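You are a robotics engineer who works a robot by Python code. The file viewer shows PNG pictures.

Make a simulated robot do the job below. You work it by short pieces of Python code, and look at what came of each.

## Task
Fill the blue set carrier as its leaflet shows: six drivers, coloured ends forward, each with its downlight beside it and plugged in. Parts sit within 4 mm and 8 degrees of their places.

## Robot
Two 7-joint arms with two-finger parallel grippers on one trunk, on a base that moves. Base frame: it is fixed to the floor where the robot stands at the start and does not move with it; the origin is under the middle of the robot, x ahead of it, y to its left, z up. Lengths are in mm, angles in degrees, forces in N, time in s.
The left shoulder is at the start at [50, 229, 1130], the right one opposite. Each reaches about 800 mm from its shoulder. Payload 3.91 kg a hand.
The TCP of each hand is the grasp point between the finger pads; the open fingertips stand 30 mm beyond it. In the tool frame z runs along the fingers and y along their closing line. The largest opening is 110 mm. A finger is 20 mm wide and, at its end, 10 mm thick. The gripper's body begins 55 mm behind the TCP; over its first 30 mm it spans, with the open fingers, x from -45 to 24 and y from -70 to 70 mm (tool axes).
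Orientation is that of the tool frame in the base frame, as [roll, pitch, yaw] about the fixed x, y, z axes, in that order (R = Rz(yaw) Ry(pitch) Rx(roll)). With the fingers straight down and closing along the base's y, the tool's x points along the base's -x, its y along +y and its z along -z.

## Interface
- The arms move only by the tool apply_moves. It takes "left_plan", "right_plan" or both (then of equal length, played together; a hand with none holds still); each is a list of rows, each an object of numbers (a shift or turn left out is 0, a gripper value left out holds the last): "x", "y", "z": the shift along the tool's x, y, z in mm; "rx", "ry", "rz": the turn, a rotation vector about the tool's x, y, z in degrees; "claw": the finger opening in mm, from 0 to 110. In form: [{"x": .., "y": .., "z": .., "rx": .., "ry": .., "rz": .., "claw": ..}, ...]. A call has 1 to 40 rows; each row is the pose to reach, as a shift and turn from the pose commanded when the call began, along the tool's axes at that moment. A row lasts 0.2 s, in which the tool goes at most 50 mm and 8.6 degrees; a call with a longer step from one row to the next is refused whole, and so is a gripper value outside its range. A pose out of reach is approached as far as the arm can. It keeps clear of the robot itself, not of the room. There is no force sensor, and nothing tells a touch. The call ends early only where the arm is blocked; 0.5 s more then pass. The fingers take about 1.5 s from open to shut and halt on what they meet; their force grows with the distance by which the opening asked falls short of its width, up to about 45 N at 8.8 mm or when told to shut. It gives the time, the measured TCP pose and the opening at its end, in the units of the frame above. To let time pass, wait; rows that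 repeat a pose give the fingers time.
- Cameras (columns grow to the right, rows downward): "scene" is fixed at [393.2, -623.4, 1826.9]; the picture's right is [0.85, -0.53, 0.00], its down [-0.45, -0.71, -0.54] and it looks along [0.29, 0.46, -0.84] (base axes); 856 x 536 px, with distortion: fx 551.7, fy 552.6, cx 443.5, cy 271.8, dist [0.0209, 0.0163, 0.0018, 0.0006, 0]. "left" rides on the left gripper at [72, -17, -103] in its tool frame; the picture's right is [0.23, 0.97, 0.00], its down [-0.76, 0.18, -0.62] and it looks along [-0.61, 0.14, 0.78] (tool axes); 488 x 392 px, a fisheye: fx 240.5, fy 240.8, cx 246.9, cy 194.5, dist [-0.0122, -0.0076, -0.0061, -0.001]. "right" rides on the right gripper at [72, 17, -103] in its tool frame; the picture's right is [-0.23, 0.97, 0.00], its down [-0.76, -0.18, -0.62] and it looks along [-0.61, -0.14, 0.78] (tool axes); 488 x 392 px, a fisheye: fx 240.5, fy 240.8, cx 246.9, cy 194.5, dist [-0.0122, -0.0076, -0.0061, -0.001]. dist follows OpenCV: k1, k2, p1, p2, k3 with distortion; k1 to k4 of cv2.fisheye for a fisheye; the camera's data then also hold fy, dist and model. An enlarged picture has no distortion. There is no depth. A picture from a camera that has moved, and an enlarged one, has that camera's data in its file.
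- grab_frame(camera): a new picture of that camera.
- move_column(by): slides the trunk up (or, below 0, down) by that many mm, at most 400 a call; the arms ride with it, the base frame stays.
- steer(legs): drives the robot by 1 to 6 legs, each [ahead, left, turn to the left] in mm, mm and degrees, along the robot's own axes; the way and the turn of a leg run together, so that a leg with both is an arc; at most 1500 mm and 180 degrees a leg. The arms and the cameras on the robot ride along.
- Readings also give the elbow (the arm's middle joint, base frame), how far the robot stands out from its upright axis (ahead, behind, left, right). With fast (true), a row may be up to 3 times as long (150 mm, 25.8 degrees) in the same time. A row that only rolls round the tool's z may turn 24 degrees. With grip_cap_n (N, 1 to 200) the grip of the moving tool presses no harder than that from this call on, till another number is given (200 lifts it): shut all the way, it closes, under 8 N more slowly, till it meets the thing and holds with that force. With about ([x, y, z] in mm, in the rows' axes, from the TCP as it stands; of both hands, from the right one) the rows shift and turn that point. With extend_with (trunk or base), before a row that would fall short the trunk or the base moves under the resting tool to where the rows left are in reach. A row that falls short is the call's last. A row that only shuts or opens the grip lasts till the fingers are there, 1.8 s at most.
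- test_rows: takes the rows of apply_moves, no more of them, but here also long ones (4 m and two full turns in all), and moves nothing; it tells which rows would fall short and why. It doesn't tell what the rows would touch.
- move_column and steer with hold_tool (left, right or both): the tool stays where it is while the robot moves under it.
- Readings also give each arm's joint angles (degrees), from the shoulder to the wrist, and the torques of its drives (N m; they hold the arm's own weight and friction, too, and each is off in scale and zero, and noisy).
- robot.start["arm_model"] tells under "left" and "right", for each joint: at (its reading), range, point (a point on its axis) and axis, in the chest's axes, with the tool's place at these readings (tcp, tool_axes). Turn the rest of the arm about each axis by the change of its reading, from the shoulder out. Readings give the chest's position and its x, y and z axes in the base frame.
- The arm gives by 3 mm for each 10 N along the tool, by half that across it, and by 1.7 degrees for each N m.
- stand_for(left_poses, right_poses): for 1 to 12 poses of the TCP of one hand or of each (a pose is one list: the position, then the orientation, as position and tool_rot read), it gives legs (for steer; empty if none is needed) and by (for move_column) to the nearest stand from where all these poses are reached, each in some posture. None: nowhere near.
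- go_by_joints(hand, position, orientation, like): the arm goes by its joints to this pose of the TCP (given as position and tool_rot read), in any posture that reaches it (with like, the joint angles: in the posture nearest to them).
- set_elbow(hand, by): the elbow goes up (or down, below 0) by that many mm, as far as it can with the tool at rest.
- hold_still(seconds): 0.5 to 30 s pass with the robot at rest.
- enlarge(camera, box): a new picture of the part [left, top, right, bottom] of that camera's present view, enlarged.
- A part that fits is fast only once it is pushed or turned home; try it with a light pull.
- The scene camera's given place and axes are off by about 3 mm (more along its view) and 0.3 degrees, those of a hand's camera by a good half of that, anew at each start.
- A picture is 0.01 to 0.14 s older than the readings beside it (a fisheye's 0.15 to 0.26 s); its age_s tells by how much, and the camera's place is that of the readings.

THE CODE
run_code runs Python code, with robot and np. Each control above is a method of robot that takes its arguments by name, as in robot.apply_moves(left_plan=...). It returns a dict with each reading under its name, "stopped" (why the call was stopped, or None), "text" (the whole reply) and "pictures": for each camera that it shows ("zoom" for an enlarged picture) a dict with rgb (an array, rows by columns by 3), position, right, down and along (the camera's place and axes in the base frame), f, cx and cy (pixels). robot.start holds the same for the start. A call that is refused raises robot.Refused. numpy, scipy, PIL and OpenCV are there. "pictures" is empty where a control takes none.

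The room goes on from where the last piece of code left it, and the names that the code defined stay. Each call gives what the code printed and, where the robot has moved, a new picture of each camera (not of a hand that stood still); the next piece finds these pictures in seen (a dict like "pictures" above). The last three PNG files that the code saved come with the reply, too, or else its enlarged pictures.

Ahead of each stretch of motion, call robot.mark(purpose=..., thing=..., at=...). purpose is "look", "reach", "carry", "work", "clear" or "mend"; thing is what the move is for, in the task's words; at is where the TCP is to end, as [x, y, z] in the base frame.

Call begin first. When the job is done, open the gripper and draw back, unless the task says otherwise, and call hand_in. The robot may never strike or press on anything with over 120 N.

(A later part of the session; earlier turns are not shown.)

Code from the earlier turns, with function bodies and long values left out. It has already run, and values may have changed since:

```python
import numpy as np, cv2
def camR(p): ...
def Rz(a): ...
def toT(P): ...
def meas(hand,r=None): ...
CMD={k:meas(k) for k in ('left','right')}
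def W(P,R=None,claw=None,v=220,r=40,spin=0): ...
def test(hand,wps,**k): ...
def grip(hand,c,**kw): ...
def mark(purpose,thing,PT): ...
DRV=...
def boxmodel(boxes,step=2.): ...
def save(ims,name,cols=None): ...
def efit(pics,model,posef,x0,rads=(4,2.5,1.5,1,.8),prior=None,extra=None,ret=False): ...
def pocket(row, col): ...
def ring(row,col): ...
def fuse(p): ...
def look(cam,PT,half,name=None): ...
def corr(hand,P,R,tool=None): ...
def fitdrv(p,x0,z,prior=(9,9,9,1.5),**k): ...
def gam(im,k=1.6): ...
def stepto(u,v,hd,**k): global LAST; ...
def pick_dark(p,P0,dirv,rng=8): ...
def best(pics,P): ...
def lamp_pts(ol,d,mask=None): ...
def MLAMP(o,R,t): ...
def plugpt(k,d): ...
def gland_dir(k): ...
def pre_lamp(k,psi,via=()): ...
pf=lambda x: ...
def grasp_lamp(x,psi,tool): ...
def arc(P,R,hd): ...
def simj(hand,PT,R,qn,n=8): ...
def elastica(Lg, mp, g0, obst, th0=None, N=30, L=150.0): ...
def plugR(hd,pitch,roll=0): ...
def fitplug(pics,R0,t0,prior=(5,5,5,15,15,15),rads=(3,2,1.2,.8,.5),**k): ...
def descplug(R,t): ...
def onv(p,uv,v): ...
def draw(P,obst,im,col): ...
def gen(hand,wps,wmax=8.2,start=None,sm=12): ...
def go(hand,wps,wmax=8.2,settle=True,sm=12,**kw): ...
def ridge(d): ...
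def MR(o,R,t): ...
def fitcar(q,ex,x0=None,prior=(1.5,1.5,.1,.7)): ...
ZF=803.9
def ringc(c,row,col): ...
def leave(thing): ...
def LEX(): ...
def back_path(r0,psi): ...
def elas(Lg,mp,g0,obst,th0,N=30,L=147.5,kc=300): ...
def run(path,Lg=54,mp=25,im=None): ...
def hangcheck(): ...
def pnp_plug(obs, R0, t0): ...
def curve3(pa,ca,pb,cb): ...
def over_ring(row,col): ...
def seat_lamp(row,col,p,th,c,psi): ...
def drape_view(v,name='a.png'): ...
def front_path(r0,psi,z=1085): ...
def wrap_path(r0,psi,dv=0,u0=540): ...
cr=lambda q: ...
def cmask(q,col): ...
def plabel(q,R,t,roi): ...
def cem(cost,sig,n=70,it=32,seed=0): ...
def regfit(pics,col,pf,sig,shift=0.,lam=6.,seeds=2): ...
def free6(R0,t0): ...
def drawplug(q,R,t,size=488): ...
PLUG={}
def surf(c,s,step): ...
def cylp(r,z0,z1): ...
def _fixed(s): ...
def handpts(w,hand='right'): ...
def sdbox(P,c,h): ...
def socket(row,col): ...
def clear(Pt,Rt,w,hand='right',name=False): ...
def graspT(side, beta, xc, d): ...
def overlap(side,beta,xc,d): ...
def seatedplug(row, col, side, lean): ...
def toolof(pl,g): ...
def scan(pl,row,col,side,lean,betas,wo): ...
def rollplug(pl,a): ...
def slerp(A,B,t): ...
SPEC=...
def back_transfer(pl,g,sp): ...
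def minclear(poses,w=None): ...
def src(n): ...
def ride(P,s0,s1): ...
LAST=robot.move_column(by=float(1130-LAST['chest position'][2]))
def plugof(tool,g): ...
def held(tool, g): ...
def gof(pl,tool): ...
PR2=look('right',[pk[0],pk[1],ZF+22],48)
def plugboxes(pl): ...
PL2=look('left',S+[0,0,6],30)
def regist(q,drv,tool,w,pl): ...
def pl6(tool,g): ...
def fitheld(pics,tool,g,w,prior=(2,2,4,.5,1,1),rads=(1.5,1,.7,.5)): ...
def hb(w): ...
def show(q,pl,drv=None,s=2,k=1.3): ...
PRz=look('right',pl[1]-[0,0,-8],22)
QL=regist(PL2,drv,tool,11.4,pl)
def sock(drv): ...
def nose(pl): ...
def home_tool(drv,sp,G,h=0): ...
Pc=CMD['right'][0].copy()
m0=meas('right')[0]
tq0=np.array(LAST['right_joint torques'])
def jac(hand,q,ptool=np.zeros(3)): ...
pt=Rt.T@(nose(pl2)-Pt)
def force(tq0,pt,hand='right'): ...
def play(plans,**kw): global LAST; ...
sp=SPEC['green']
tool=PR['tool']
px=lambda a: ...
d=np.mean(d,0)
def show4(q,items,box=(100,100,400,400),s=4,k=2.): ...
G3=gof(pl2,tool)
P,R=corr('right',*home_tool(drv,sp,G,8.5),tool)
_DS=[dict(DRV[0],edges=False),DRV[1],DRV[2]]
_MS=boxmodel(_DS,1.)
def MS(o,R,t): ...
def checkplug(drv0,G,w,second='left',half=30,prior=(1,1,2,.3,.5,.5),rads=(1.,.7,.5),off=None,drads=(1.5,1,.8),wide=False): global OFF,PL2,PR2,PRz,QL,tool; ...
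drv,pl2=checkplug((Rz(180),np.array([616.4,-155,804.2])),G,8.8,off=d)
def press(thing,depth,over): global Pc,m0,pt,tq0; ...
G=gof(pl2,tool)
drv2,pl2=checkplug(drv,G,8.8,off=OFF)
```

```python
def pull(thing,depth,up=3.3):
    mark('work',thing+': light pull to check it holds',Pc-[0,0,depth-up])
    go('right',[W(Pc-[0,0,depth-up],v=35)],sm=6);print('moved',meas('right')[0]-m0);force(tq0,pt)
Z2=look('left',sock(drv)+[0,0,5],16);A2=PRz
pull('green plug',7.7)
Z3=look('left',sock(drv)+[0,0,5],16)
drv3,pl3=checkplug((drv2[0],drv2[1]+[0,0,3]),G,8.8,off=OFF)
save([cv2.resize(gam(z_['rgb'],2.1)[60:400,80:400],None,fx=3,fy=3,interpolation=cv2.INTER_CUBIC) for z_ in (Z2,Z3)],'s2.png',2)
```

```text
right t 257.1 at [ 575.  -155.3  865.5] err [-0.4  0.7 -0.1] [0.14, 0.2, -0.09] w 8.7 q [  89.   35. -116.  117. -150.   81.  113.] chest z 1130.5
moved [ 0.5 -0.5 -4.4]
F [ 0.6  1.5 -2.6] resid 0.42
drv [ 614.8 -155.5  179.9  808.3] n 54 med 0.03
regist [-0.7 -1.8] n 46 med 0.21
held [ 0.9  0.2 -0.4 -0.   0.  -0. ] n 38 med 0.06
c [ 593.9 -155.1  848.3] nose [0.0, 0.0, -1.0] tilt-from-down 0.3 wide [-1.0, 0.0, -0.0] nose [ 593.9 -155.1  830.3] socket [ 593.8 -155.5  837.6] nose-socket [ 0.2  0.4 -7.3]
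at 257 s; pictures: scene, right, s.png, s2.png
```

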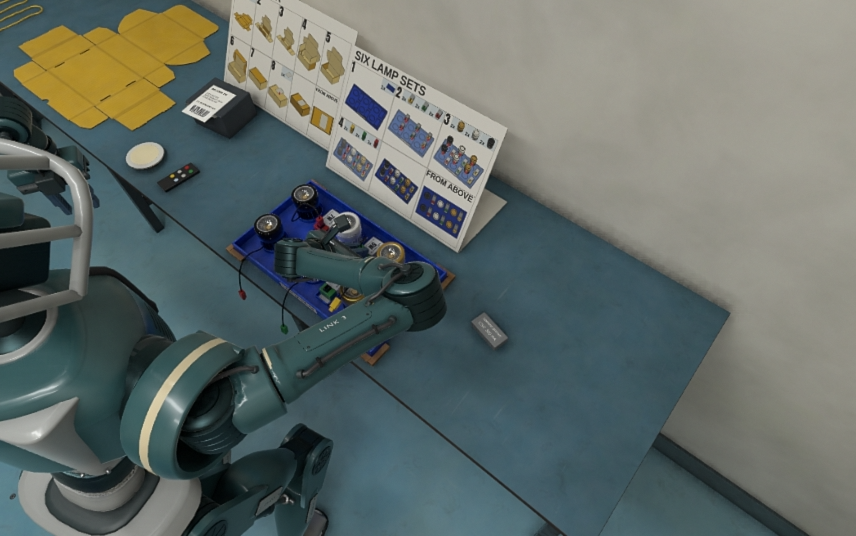

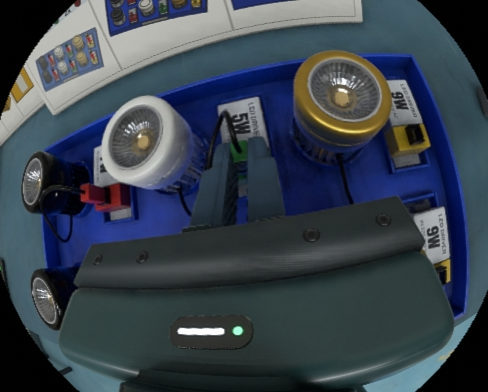

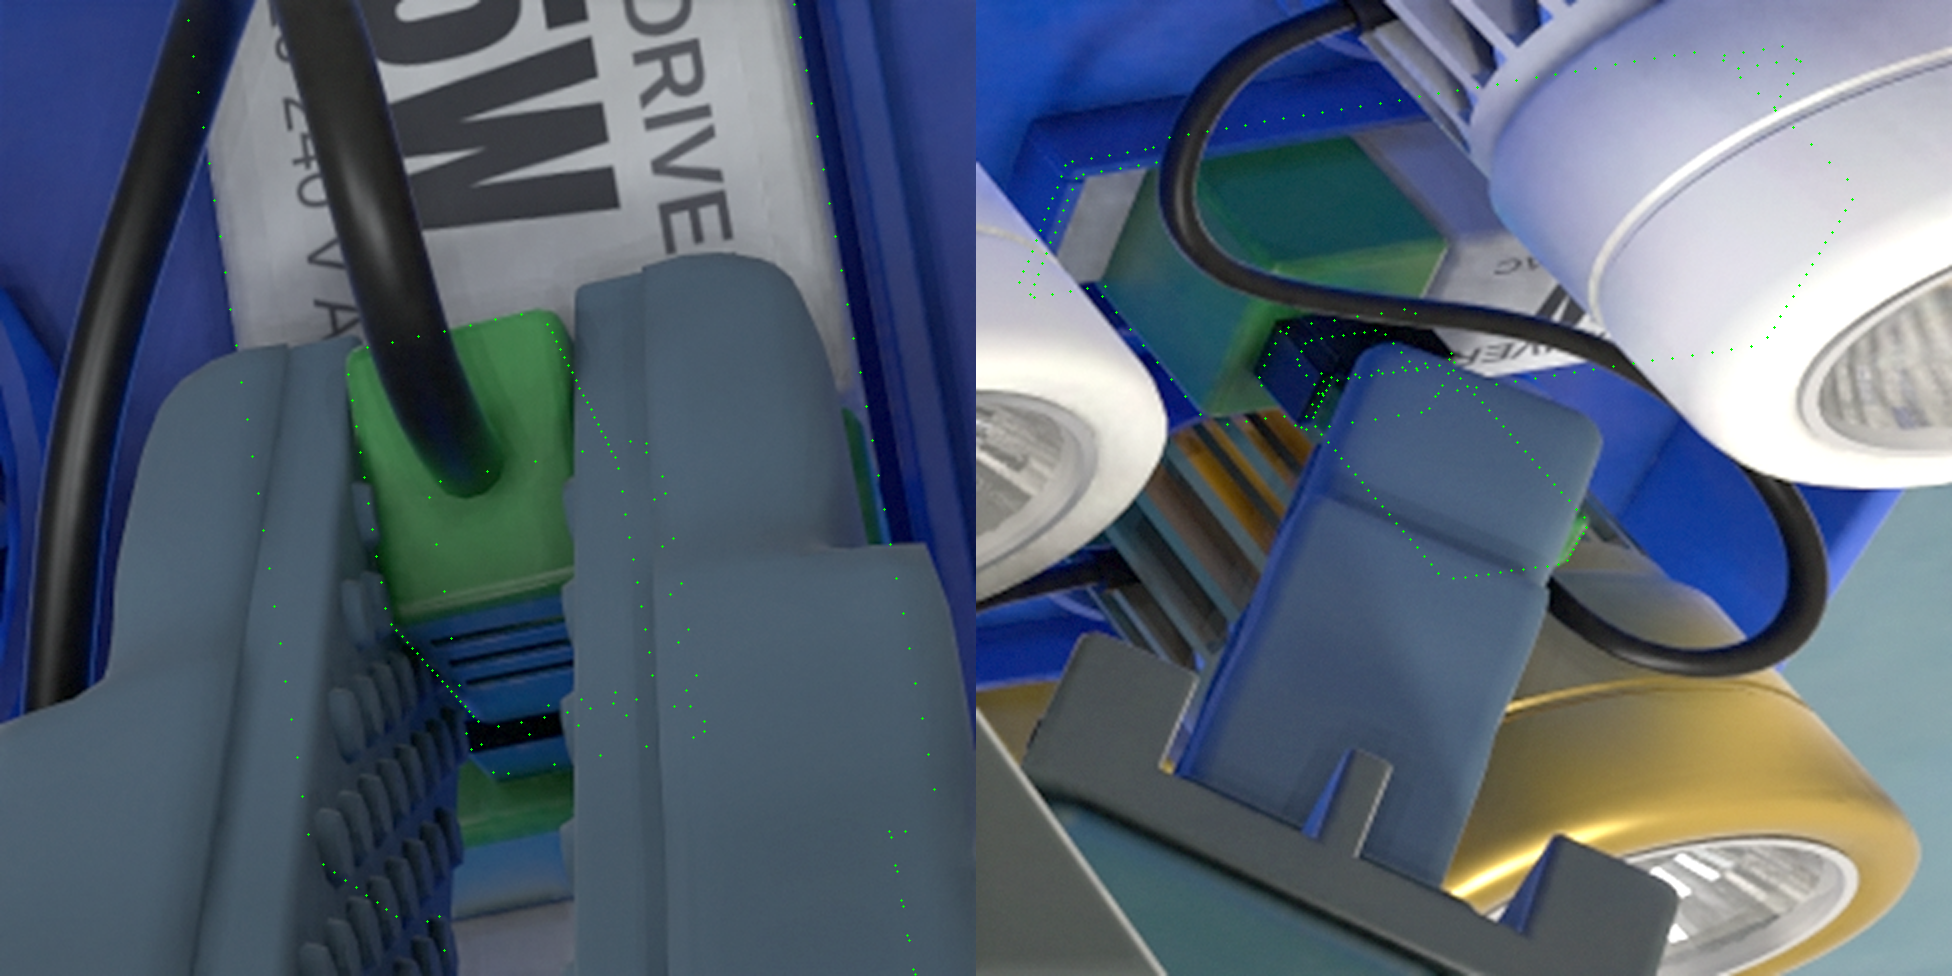

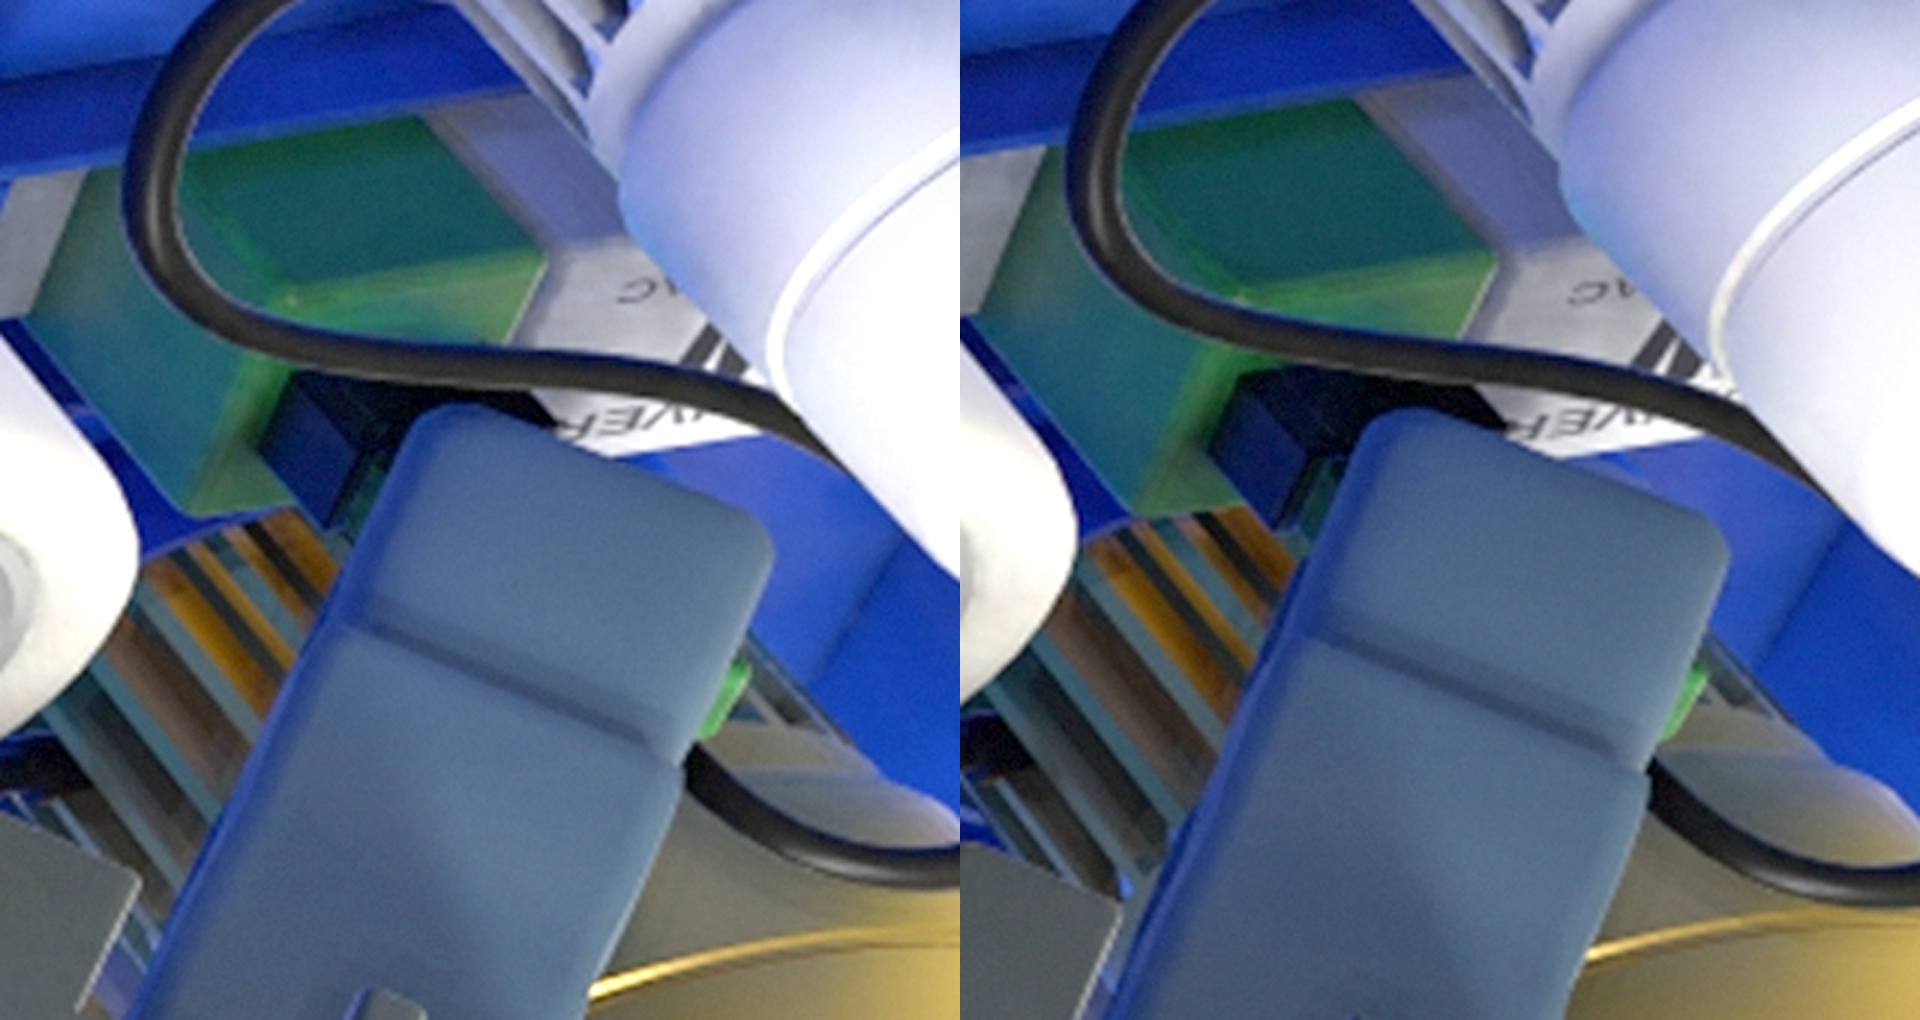

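```python
sp=SPEC['yellow'];g=graspT(sp['side'],*sp['g']);pl=rollplug(PLUG['yellow'],sp['roll'])
Pg,Rg=toolof(pl,g);print(Pg,Rg,clear(Pg,Rg,22,name=True),clear(Pg,Rg,11.4,name=True),overlap(sp['side'],*sp['g']))
Ph,Rh=toolof(seatedplug(*sp['rc'],sp['side'],sp['lean']),g);print(Ph,Rh,clear(Ph,Rh,11.4,name=True),clear(Ph,Rh,19,name=True))
for gg in [(34,1.5,2),(36,0,2.5),(38,0,3)]:
    g_=graspT(sp['side'],*gg);print(gg,clear(*toolof(pl,g_),22,name=True),clear(*toolof(seatedplug(*sp['rc'],sp['side'],sp['lean']),g_),11.4,name=True),overlap(sp['side'],*gg))
Ppre=Pg-Rg[:,2]*28
P0=Pc-[0,0,8];R=CMD['right'][1]
wp=[W(P0,R,0,v=20),W(P0,R,17),W(P0+[-18,0,30],None,21,v=120),W(P0+[-40,-8,72],slerp(R,Rg,.25),22),W(Ppre+[12,5,20],slerp(R,Rg,.9),22),W(Ppre,Rg,22,v=120)]
ps=gen('right',wp);print([clear(p,r_,max(c,8.8),name=True) for p,r_,c in ps]);test('right',wp)
test('right',wp+[W(Pg,Rg,21,v=60)]+back_transfer(pl,g,sp)+[W(Ph-[0,0,12],Rh)])
```

```text
[ 470.7 -216.2  892. ] [[ 0.9  0.  -0.5]
 [ 0.  -1.   0. ]
 [-0.5 -0.  -0.9]] (np.float64(3.5), 'lamp02') (np.float64(3.3), 'lamp02') (np.float64(114.75), array([-4.4,  0. ,  0.4]))
[ 592.6 -302.7  866. ] [[ 0.   1.   0. ]
 [ 0.8  0.   0.6]
 [ 0.6  0.  -0.8]] (np.float64(3.4), 'sock12') (np.float64(4.1), 'sock12')
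(34, 1.5, 2) (np.float64(4.0), 'lamp02') (np.float64(2.7), 'sock12') (np.float64(121.25), array([-4. ,  0. ,  0.4]))
(36, 0, 2.5) (np.float64(3.6), 'lamp02') (np.float64(3.2), 'sock12') (np.float64(115.5), array([-4.4,  0. ,  0.4]))
(38, 0, 3) (np.float64(4.0), 'lamp02') (np.float64(2.5), 'sock12') (np.float64(121.0), array([-4. ,  0. ,  0.4]))
[(np.float64(3.1), 'sock11'), (np.float64(1.1), 'sock11'), (np.float64(4.5), 'sock11'), (np.float64(19.6), 'lamp11'), (np.float64(28.0), 'lamp12'), (np.float64(37.6), 'lamp02'), (np.float64(36.0), 'lamp02'), (np.float64(32.1), 'lamp02'), (np.float64(30.1), 'lamp02'), (np.float64(31.2), 'lamp02'), (np.float64(31.7), 'lamp02'), (np.float64(31.2), 'lamp02'), (np.float64(30.4), 'lamp02'), (np.float64(19.6), 'lamp02'), (np.float64(11.9), 'lamp02')]
15 rows: every row is in reach
36 rows: every row is in reach
at 257 s; pictures: scene
```

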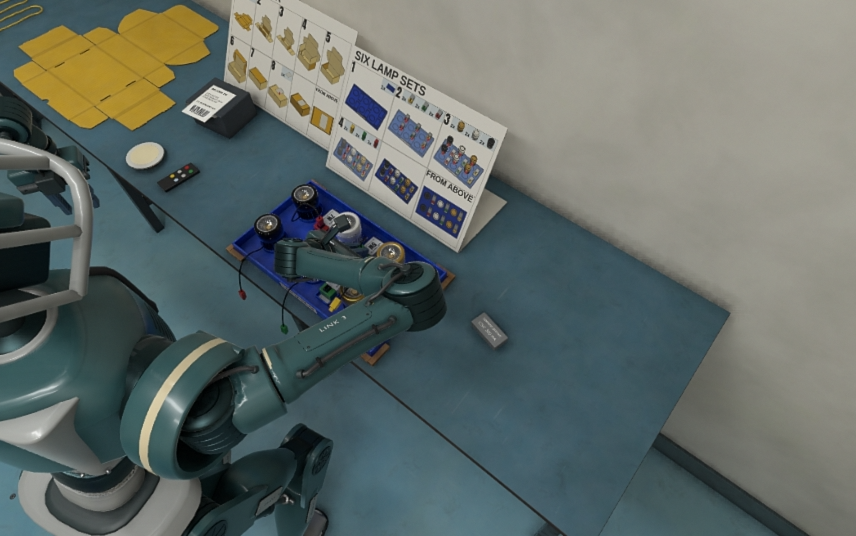

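```python
mark('work','green plug: set the driver back after the pull',P0)
go('right',[W(P0,R,0,v=25)],settle=False,sm=0)
mark('clear','green plug',P0+[-18,0,30]);grip('right',17)
mark('reach','yellow plug of the back gold downlight',Pg)
go('right',wp[2:])
PR=look('right',PLUG['yellow'][1],35);Q=look('scene',PLUG['yellow'][1],32)
save([drawplug(PR,*PLUG['yellow'],size=488),drawplug(Q,*PLUG['yellow'])],'s.png',2)
Z=look('left',socket(1,1)+[0,0,10],40);Z2=look('left',socket(1,0)+[0,0,10],40)
save([gam(Z['rgb'],1.7),gam(Z2['rgb'],1.7)],'s2.png',2)
```

```text
right t 257.7 at [ 575.4 -155.5  862.5] err [0.1 0.5 0.5] [0.13, 0.1, -0.09] w 8.7 q [  88.   35. -116.  117. -150.   81.  114.] chest z 1130.6
right t 258.4 at [ 575.3 -155.5  862.5] err [-0.   0.5  0.5] [0.14, 0.2, -0.09] w 16.7 q [  88.   35. -116.  117. -150.   81.  114.] chest z 1130.6
right t 261.6 at [ 484.6 -214.7  916.2] err [ 0.1  1.6 -0.2] [0.07, -0.1, 0.09] w 22.0 q [  92.   46. -101.   98.  -63.   92.   64.] chest z 1128.8
at 262 s; pictures: scene, right, s.png, s2.png
```

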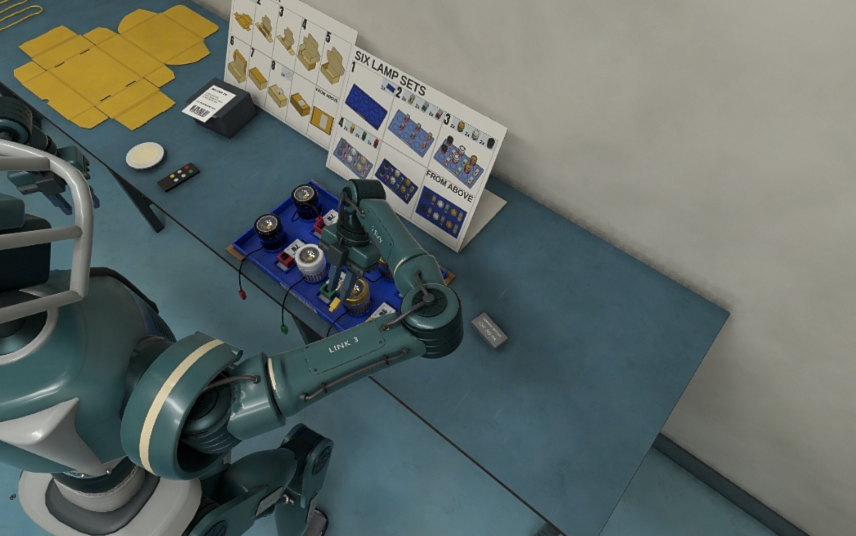

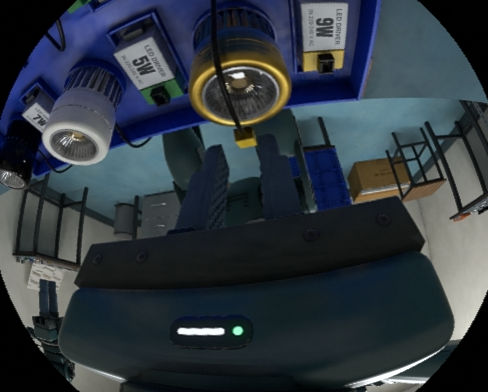

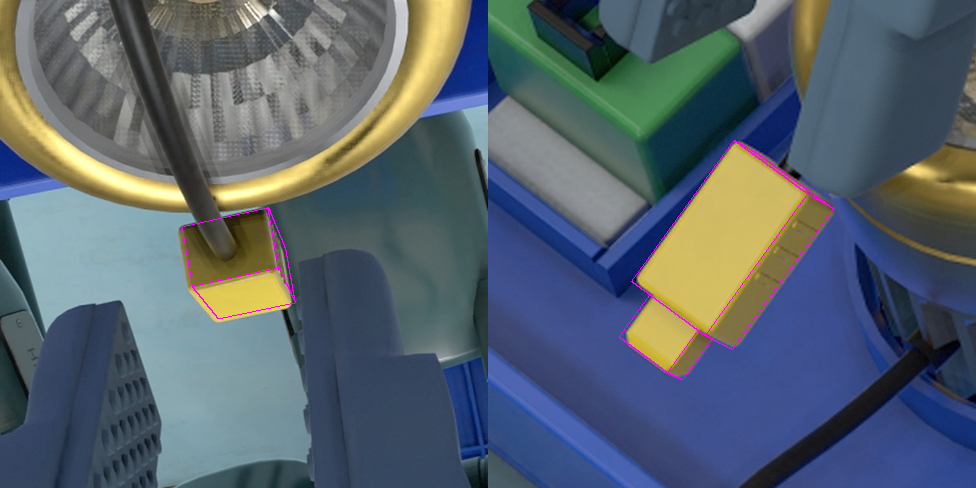

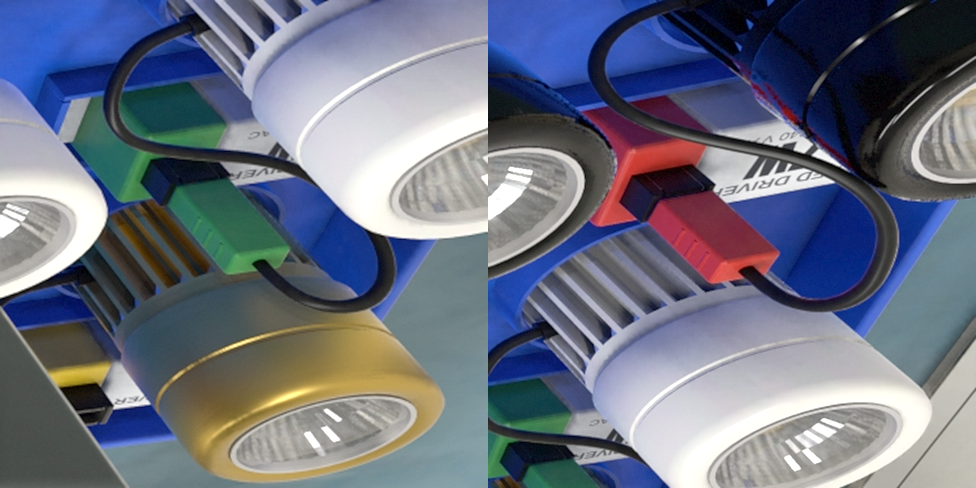

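```python
P,R=corr('right',Pg+[0,.2,.2],Rg,PR['tool']);print(P-Pg)
go('right',[W(P,R,22,v=70)])
grip('right',0)
PR=look('right',PLUG['yellow'][1],22);Q=look('scene',PLUG['yellow'][1],32)
tool=PR['tool'];y=tool[1][:,1];t0=PLUG['yellow'][1];t1=t0-y*((t0-tool[0])@y)
g1=(g[0],gof((tool[1]@g[0].T,t1),tool)[1]);print(g1[1],g[1])
pl1=fitheld([PR,Q],tool,g1,11.4,prior=(1,1,3,.5,.5,.5),rads=(1.2,.8,.5));G=gof(pl1,tool);print(G[1],np.degrees(np.arccos(G[0][0,2])))
save([drawplug(PR,*pl1,size=488),drawplug(Q,*pl1)],'s.png',2)
```

```text
[-0.2 -1.6 -0.7]
right t 262.9 at [ 470.5 -215.3  890.9] err [ 0.   2.5 -0.3] [0.13, -0.2, 0.11] w 22.0 q [  89.   47. -102.  101.  -66.   89.   65.] chest z 1128.8
right t 263.7 at [ 470.6 -215.4  890.9] err [ 0.1  2.5 -0.3] [0.13, -0.2, 0.11] w 11.5 q [  89.   47. -102.  101.  -66.   89.   65.] chest z 1128.8
[-21.5   0.   16.3] [-21.8  -0.   17. ]
held [-0.   0.2 -3.1  0.5 -0.8  0. ] n 63 med 0.08
[-20.6  -0.2  17.7] 43.099339648004005
at 264 s; pictures: scene, right, s.png
```

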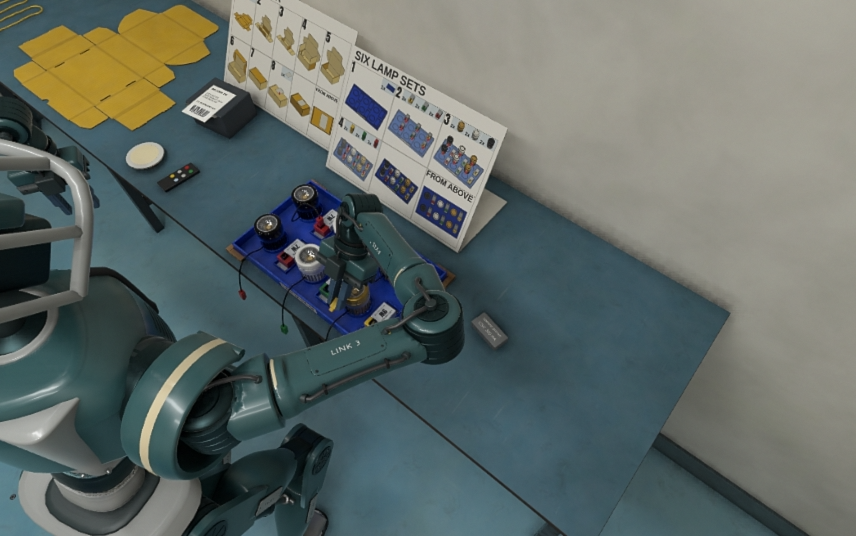

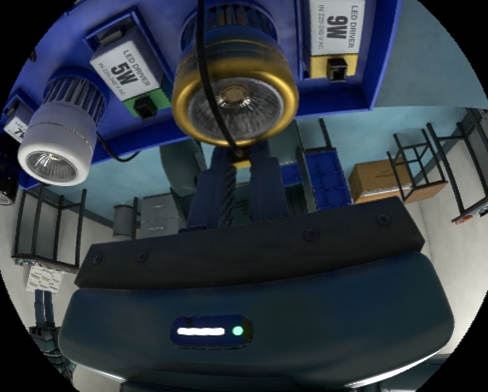

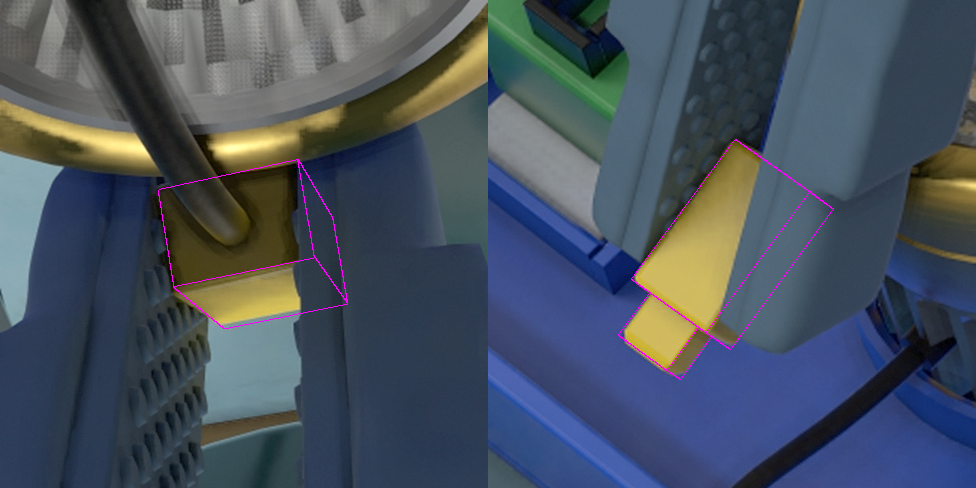

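```python
tr=back_transfer(pl1,G,sp)
Ph,Rh=toolof(seatedplug(*sp['rc'],sp['side'],sp['lean']),G)
ps=gen('right',tr);print([clear(p,r_,11.4) .round(0) for p,r_,c in ps],clear(Ph,Rh,11.4,name=True));tx=test('right',tr)
assert 'every row' in tx
mark('carry','yellow plug into the back yellow driver',Ph)
go('right',tr);print(toT(LAST['right_elbow']))
pk=pocket(1,2);drv=(Rz(180),np.array([pk[0]+1,pk[1]+.5,ZF+.3]))
drv,pl2=checkplug(drv,G,11.4,drads=(3,2,1.2,.8),wide=True)
Q=look('scene',sock(drv)+[0,0,10],40);save([gam(Q['rgb'],1.3),show(PRz,pl2,drv,s=1)],'s2.png',2)
```

```text
[np.float64(5.0), np.float64(7.0), np.float64(9.0), np.float64(14.0), np.float64(16.0), np.float64(18.0), np.float64(21.0), np.float64(25.0), np.float64(30.0), np.float64(32.0), np.float64(32.0), np.float64(34.0), np.float64(38.0), np.float64(43.0), np.float64(43.0), np.float64(40.0), np.float64(33.0), np.float64(27.0), np.float64(25.0), np.float64(22.0)] (np.float64(2.7), 'sock12')
20 rows: every row is in reach
right t 268.2 at [ 591.  -302.4  882.1] err [-1.5  0.9 -1.7] [-0.09, 0.11, -0.26] w 11.5 q [ 72.  72. -87.  93. -54.  56. -71.] chest z 1130.6
[ 350.3 -588.9 1096.8]
drv [ 614.3 -284.5  179.9  804. ] n 80 med 0.06
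regist [0. 0.] n 2 med 0.00
held [-0.1  0.4 -0.1 -0.   0.   0. ] n 13 med 0.02
c [ 591.4 -284.2  862.7] nose [-0.0, -0.0, -1.0] tilt-from-down 0.3 wide [1.0, -0.0, -0.0] nose [ 591.3 -284.2  844.7] socket [ 593.3 -284.4  833.3] nose-socket [-1.9  0.2 11.4]
at 268 s; pictures: scene, right, s.png, s2.png
```

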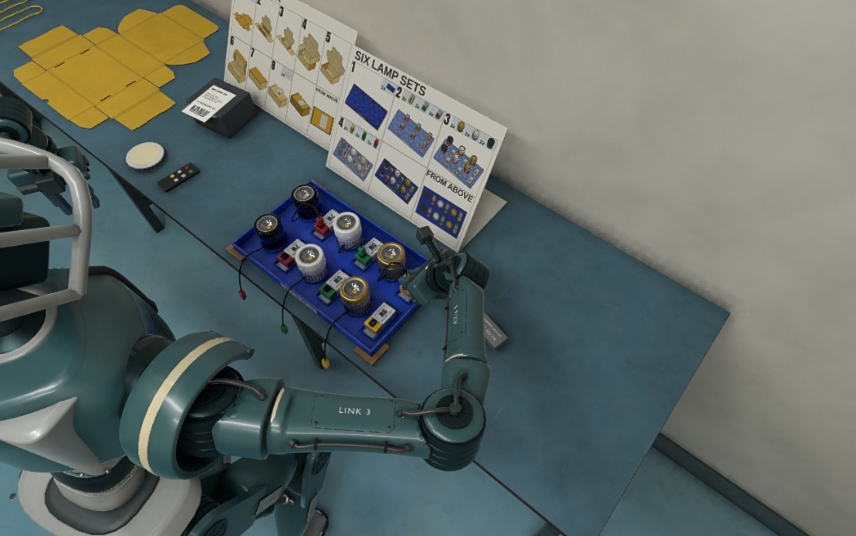

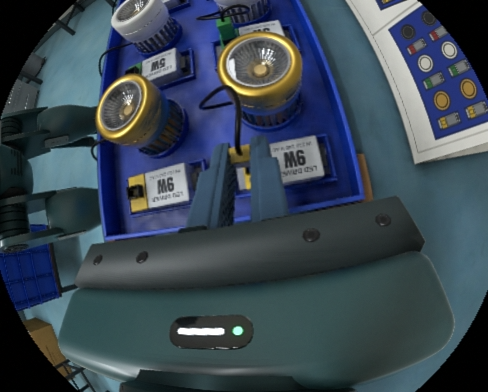

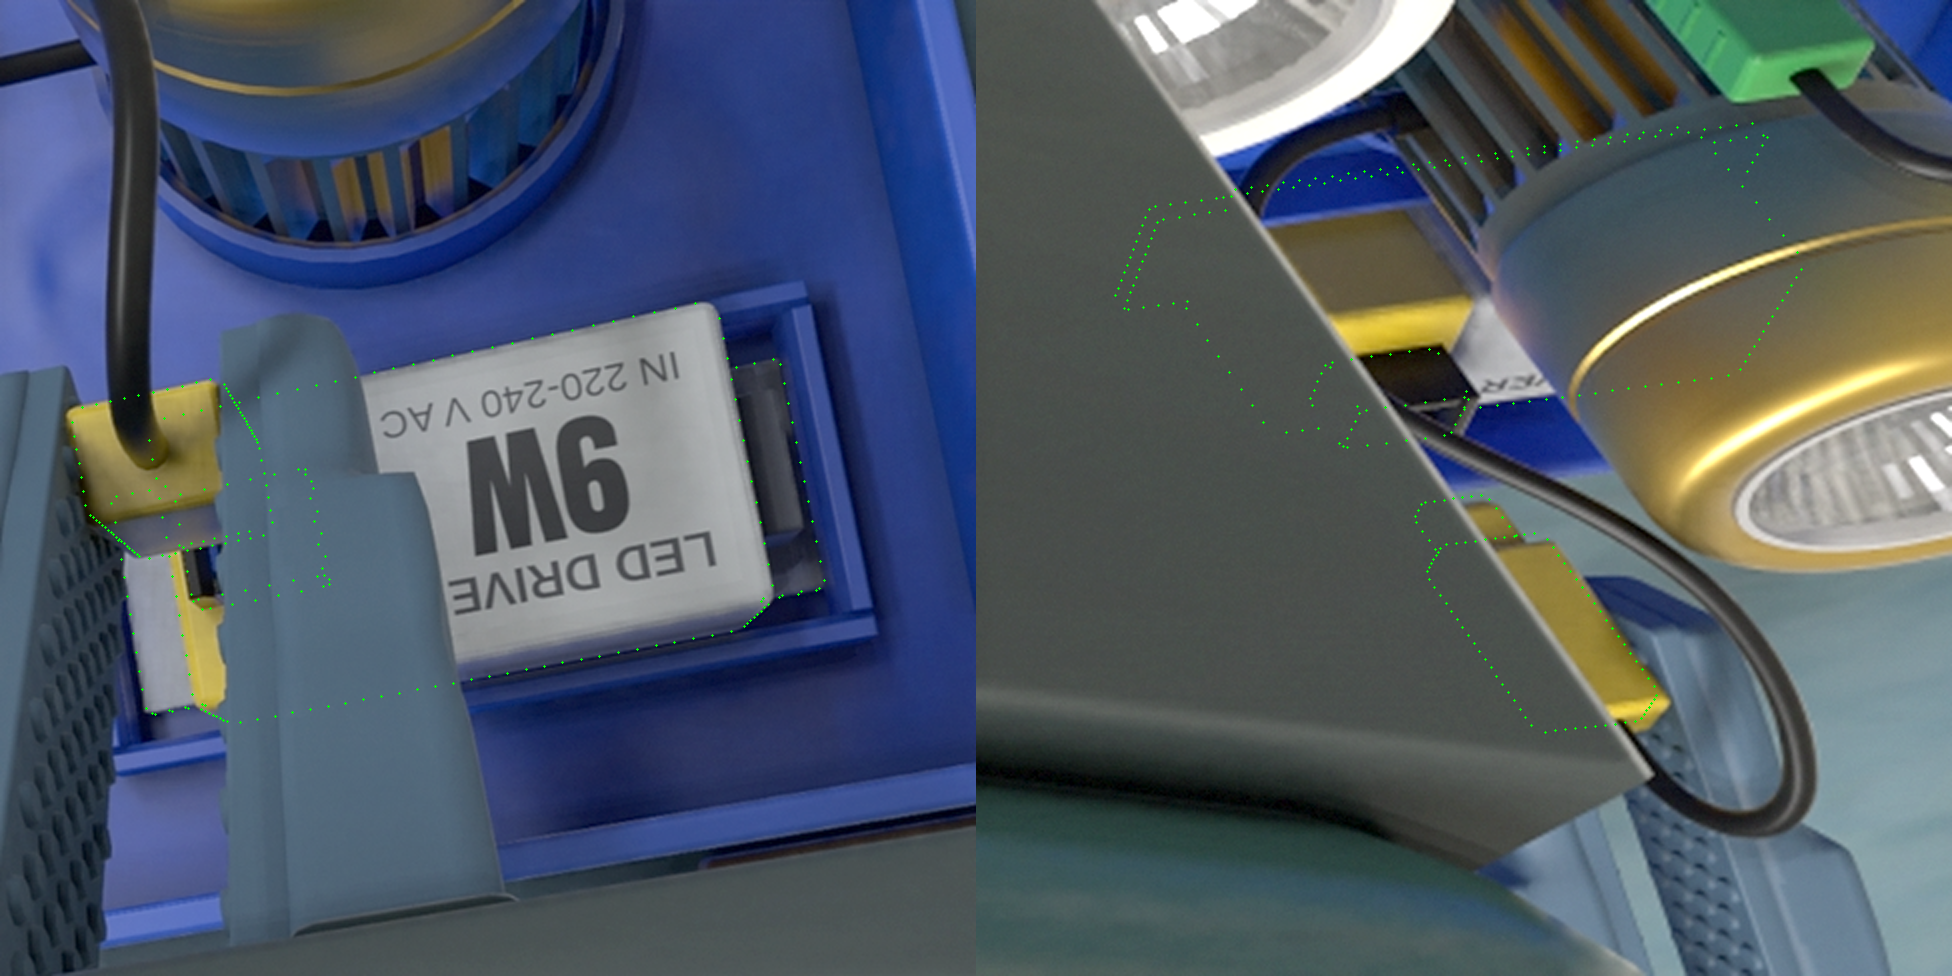

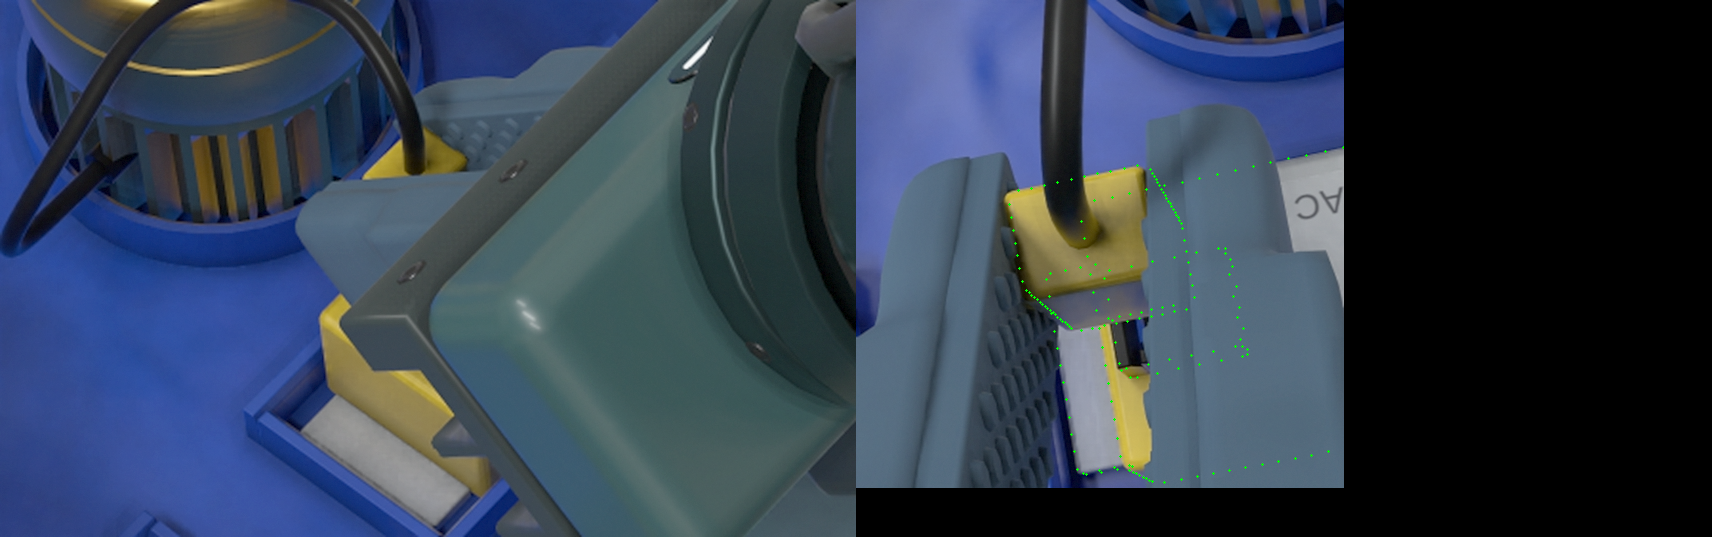

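```python
G=gof(pl2,tool)
P,R=corr('right',*home_tool(drv,sp,G,8.3),tool);print(P-CMD['right'][0])
go('right',[W(P,R,v=40)])
drv,pl2=checkplug(drv,G,11.4)
FP={}
for c,j in (('red',0),('green',1),('yellow',2)):
    FP[c]=look('scene',[388,ring(0,j)[1],735],32)
FL={'red':look('left',[388,38,735],45),'green':look('left',[388,-92,735],45)}
save([gam(FP[c]['rgb'],1.4)[:,160:700] for c in FP]+[gam(FL[c]['rgb'],1.5) for c in FL],'s2.png',3)
```

```text
[  1.9  -0.4 -10.2]
right t 269.3 at [ 593.5 -302.9  874.2] err [-0.8  0.7  0.6] [-0.02, -0.12, 0.18] w 11.5 q [ 70.  71. -87.  91. -54.  55. -74.] chest z 1130.6
drv [ 615.2 -285.   179.8  804.8] n 82 med 0.03
regist [0. 0.] n 2 med 0.00
held [ 0. -0.  0.  0.  0.  0.] n 14 med 0.01
c [ 593.9 -284.9  853.9] nose [0.0, 0.0, -1.0] tilt-from-down 0.3 wide [1.0, 0.0, 0.0] nose [ 594.  -284.8  835.9] socket [ 594.2 -284.9  834.1] nose-socket [-0.2  0.1  1.8]
at 269 s; pictures: scene, right, s.png, s2.png
```

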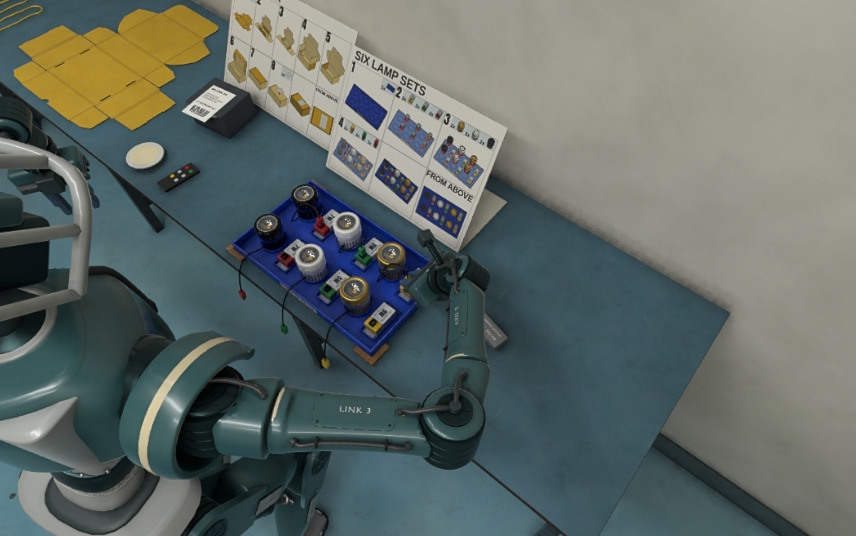

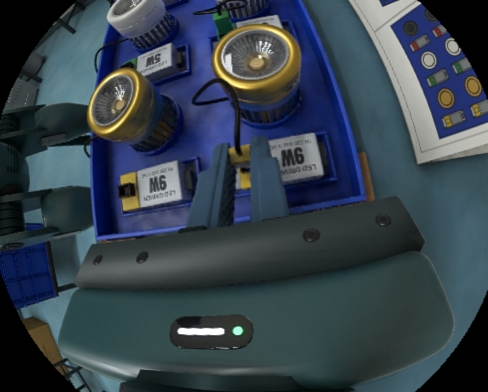

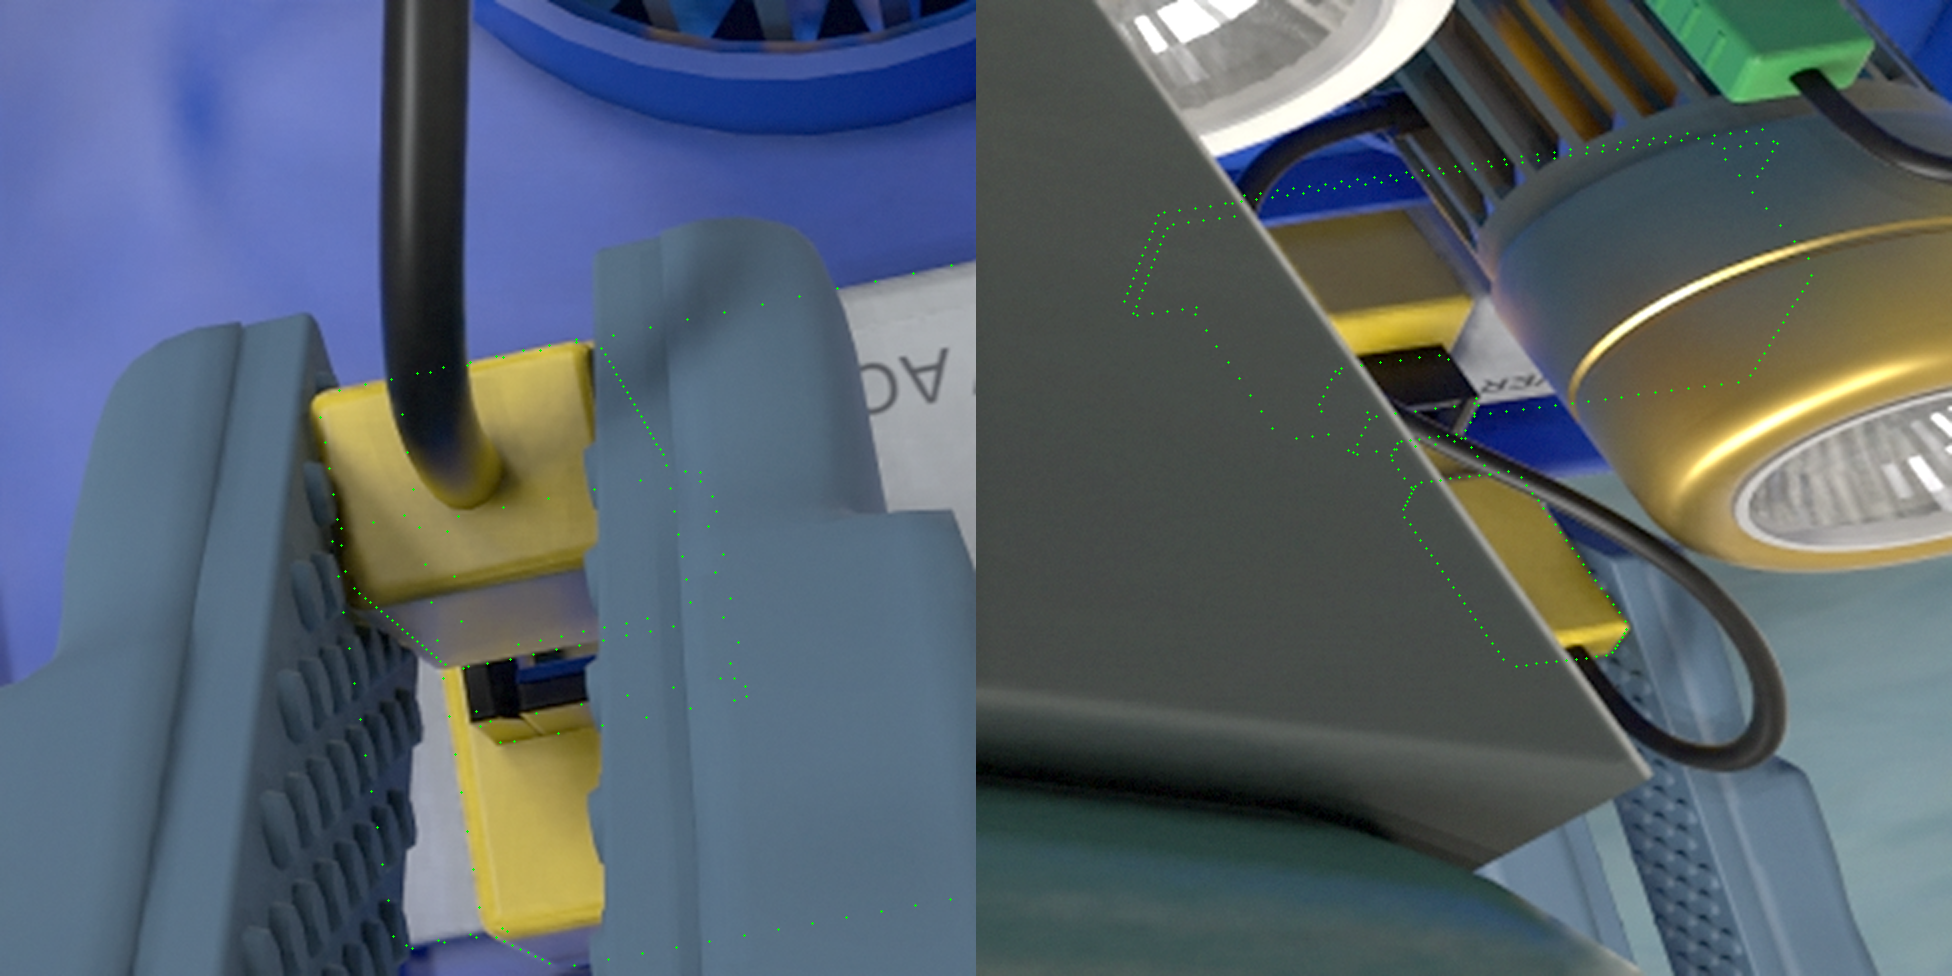

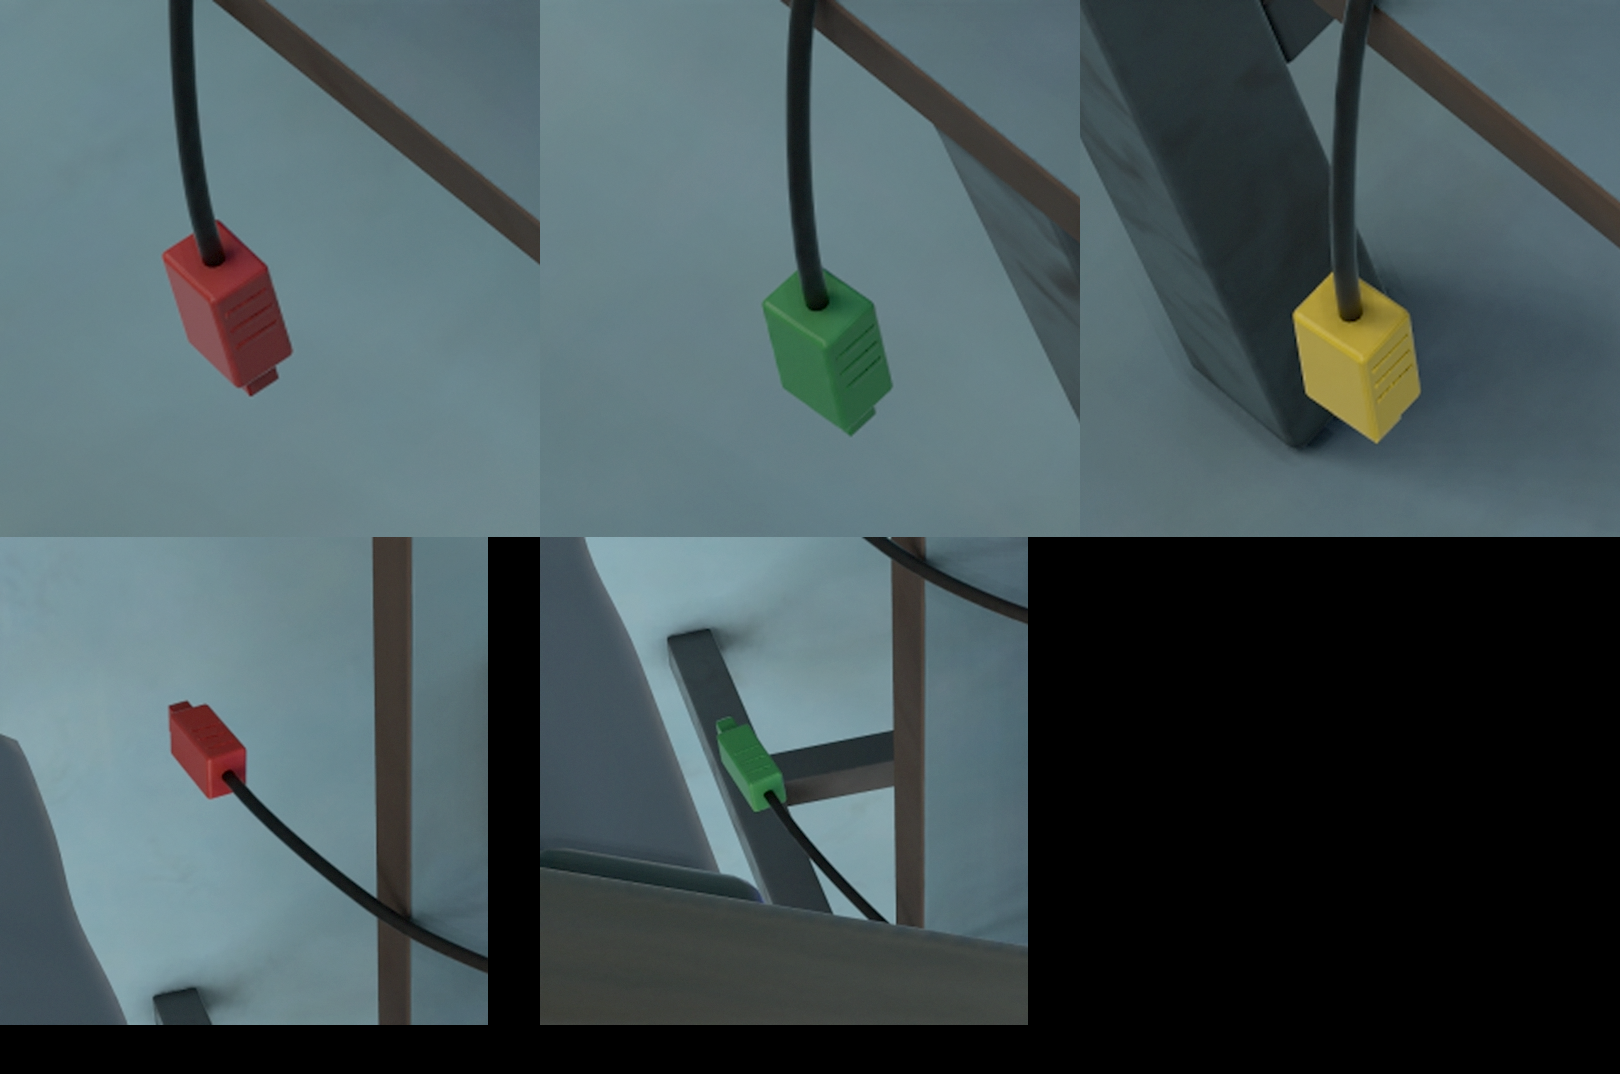

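```python
G=gof(pl2,tool)
press('yellow plug into the back yellow driver',8.,12)
Z2=look('left',sock(drv)+[0,0,5],16)
drv2,pl2=checkplug(drv,G,11.4)
```

```text
right t 271.0 at [ 594.8 -303.4  863.7] err [ 0.5  0.3 10.1] [0.98, -0.56, 0.16] w 11.5 q [ 68.  70. -87.  90. -52.  54. -76.] chest z 1131.4
moved [  1.3  -0.5 -10.5]
F [-4.  -1.1 18.6] resid 0.39
drv [ 615.2 -284.2  179.7  804.9] n 85 med 0.05
regist [0. 0.] n 2 med 0.00
held [ 0. -0.  0.  0.  0.  0.] n 12 med 0.03
c [ 595.  -284.9  844.6] nose [0.01, 0.02, -1.0] tilt-from-down 1.3 wide [1.0, 0.0, 0.01] nose [ 595.2 -284.5  826.6] socket [ 594.2 -284.1  834.2] nose-socket [ 0.9 -0.4 -7.5]
at 271 s; pictures: scene, right, s.png
```

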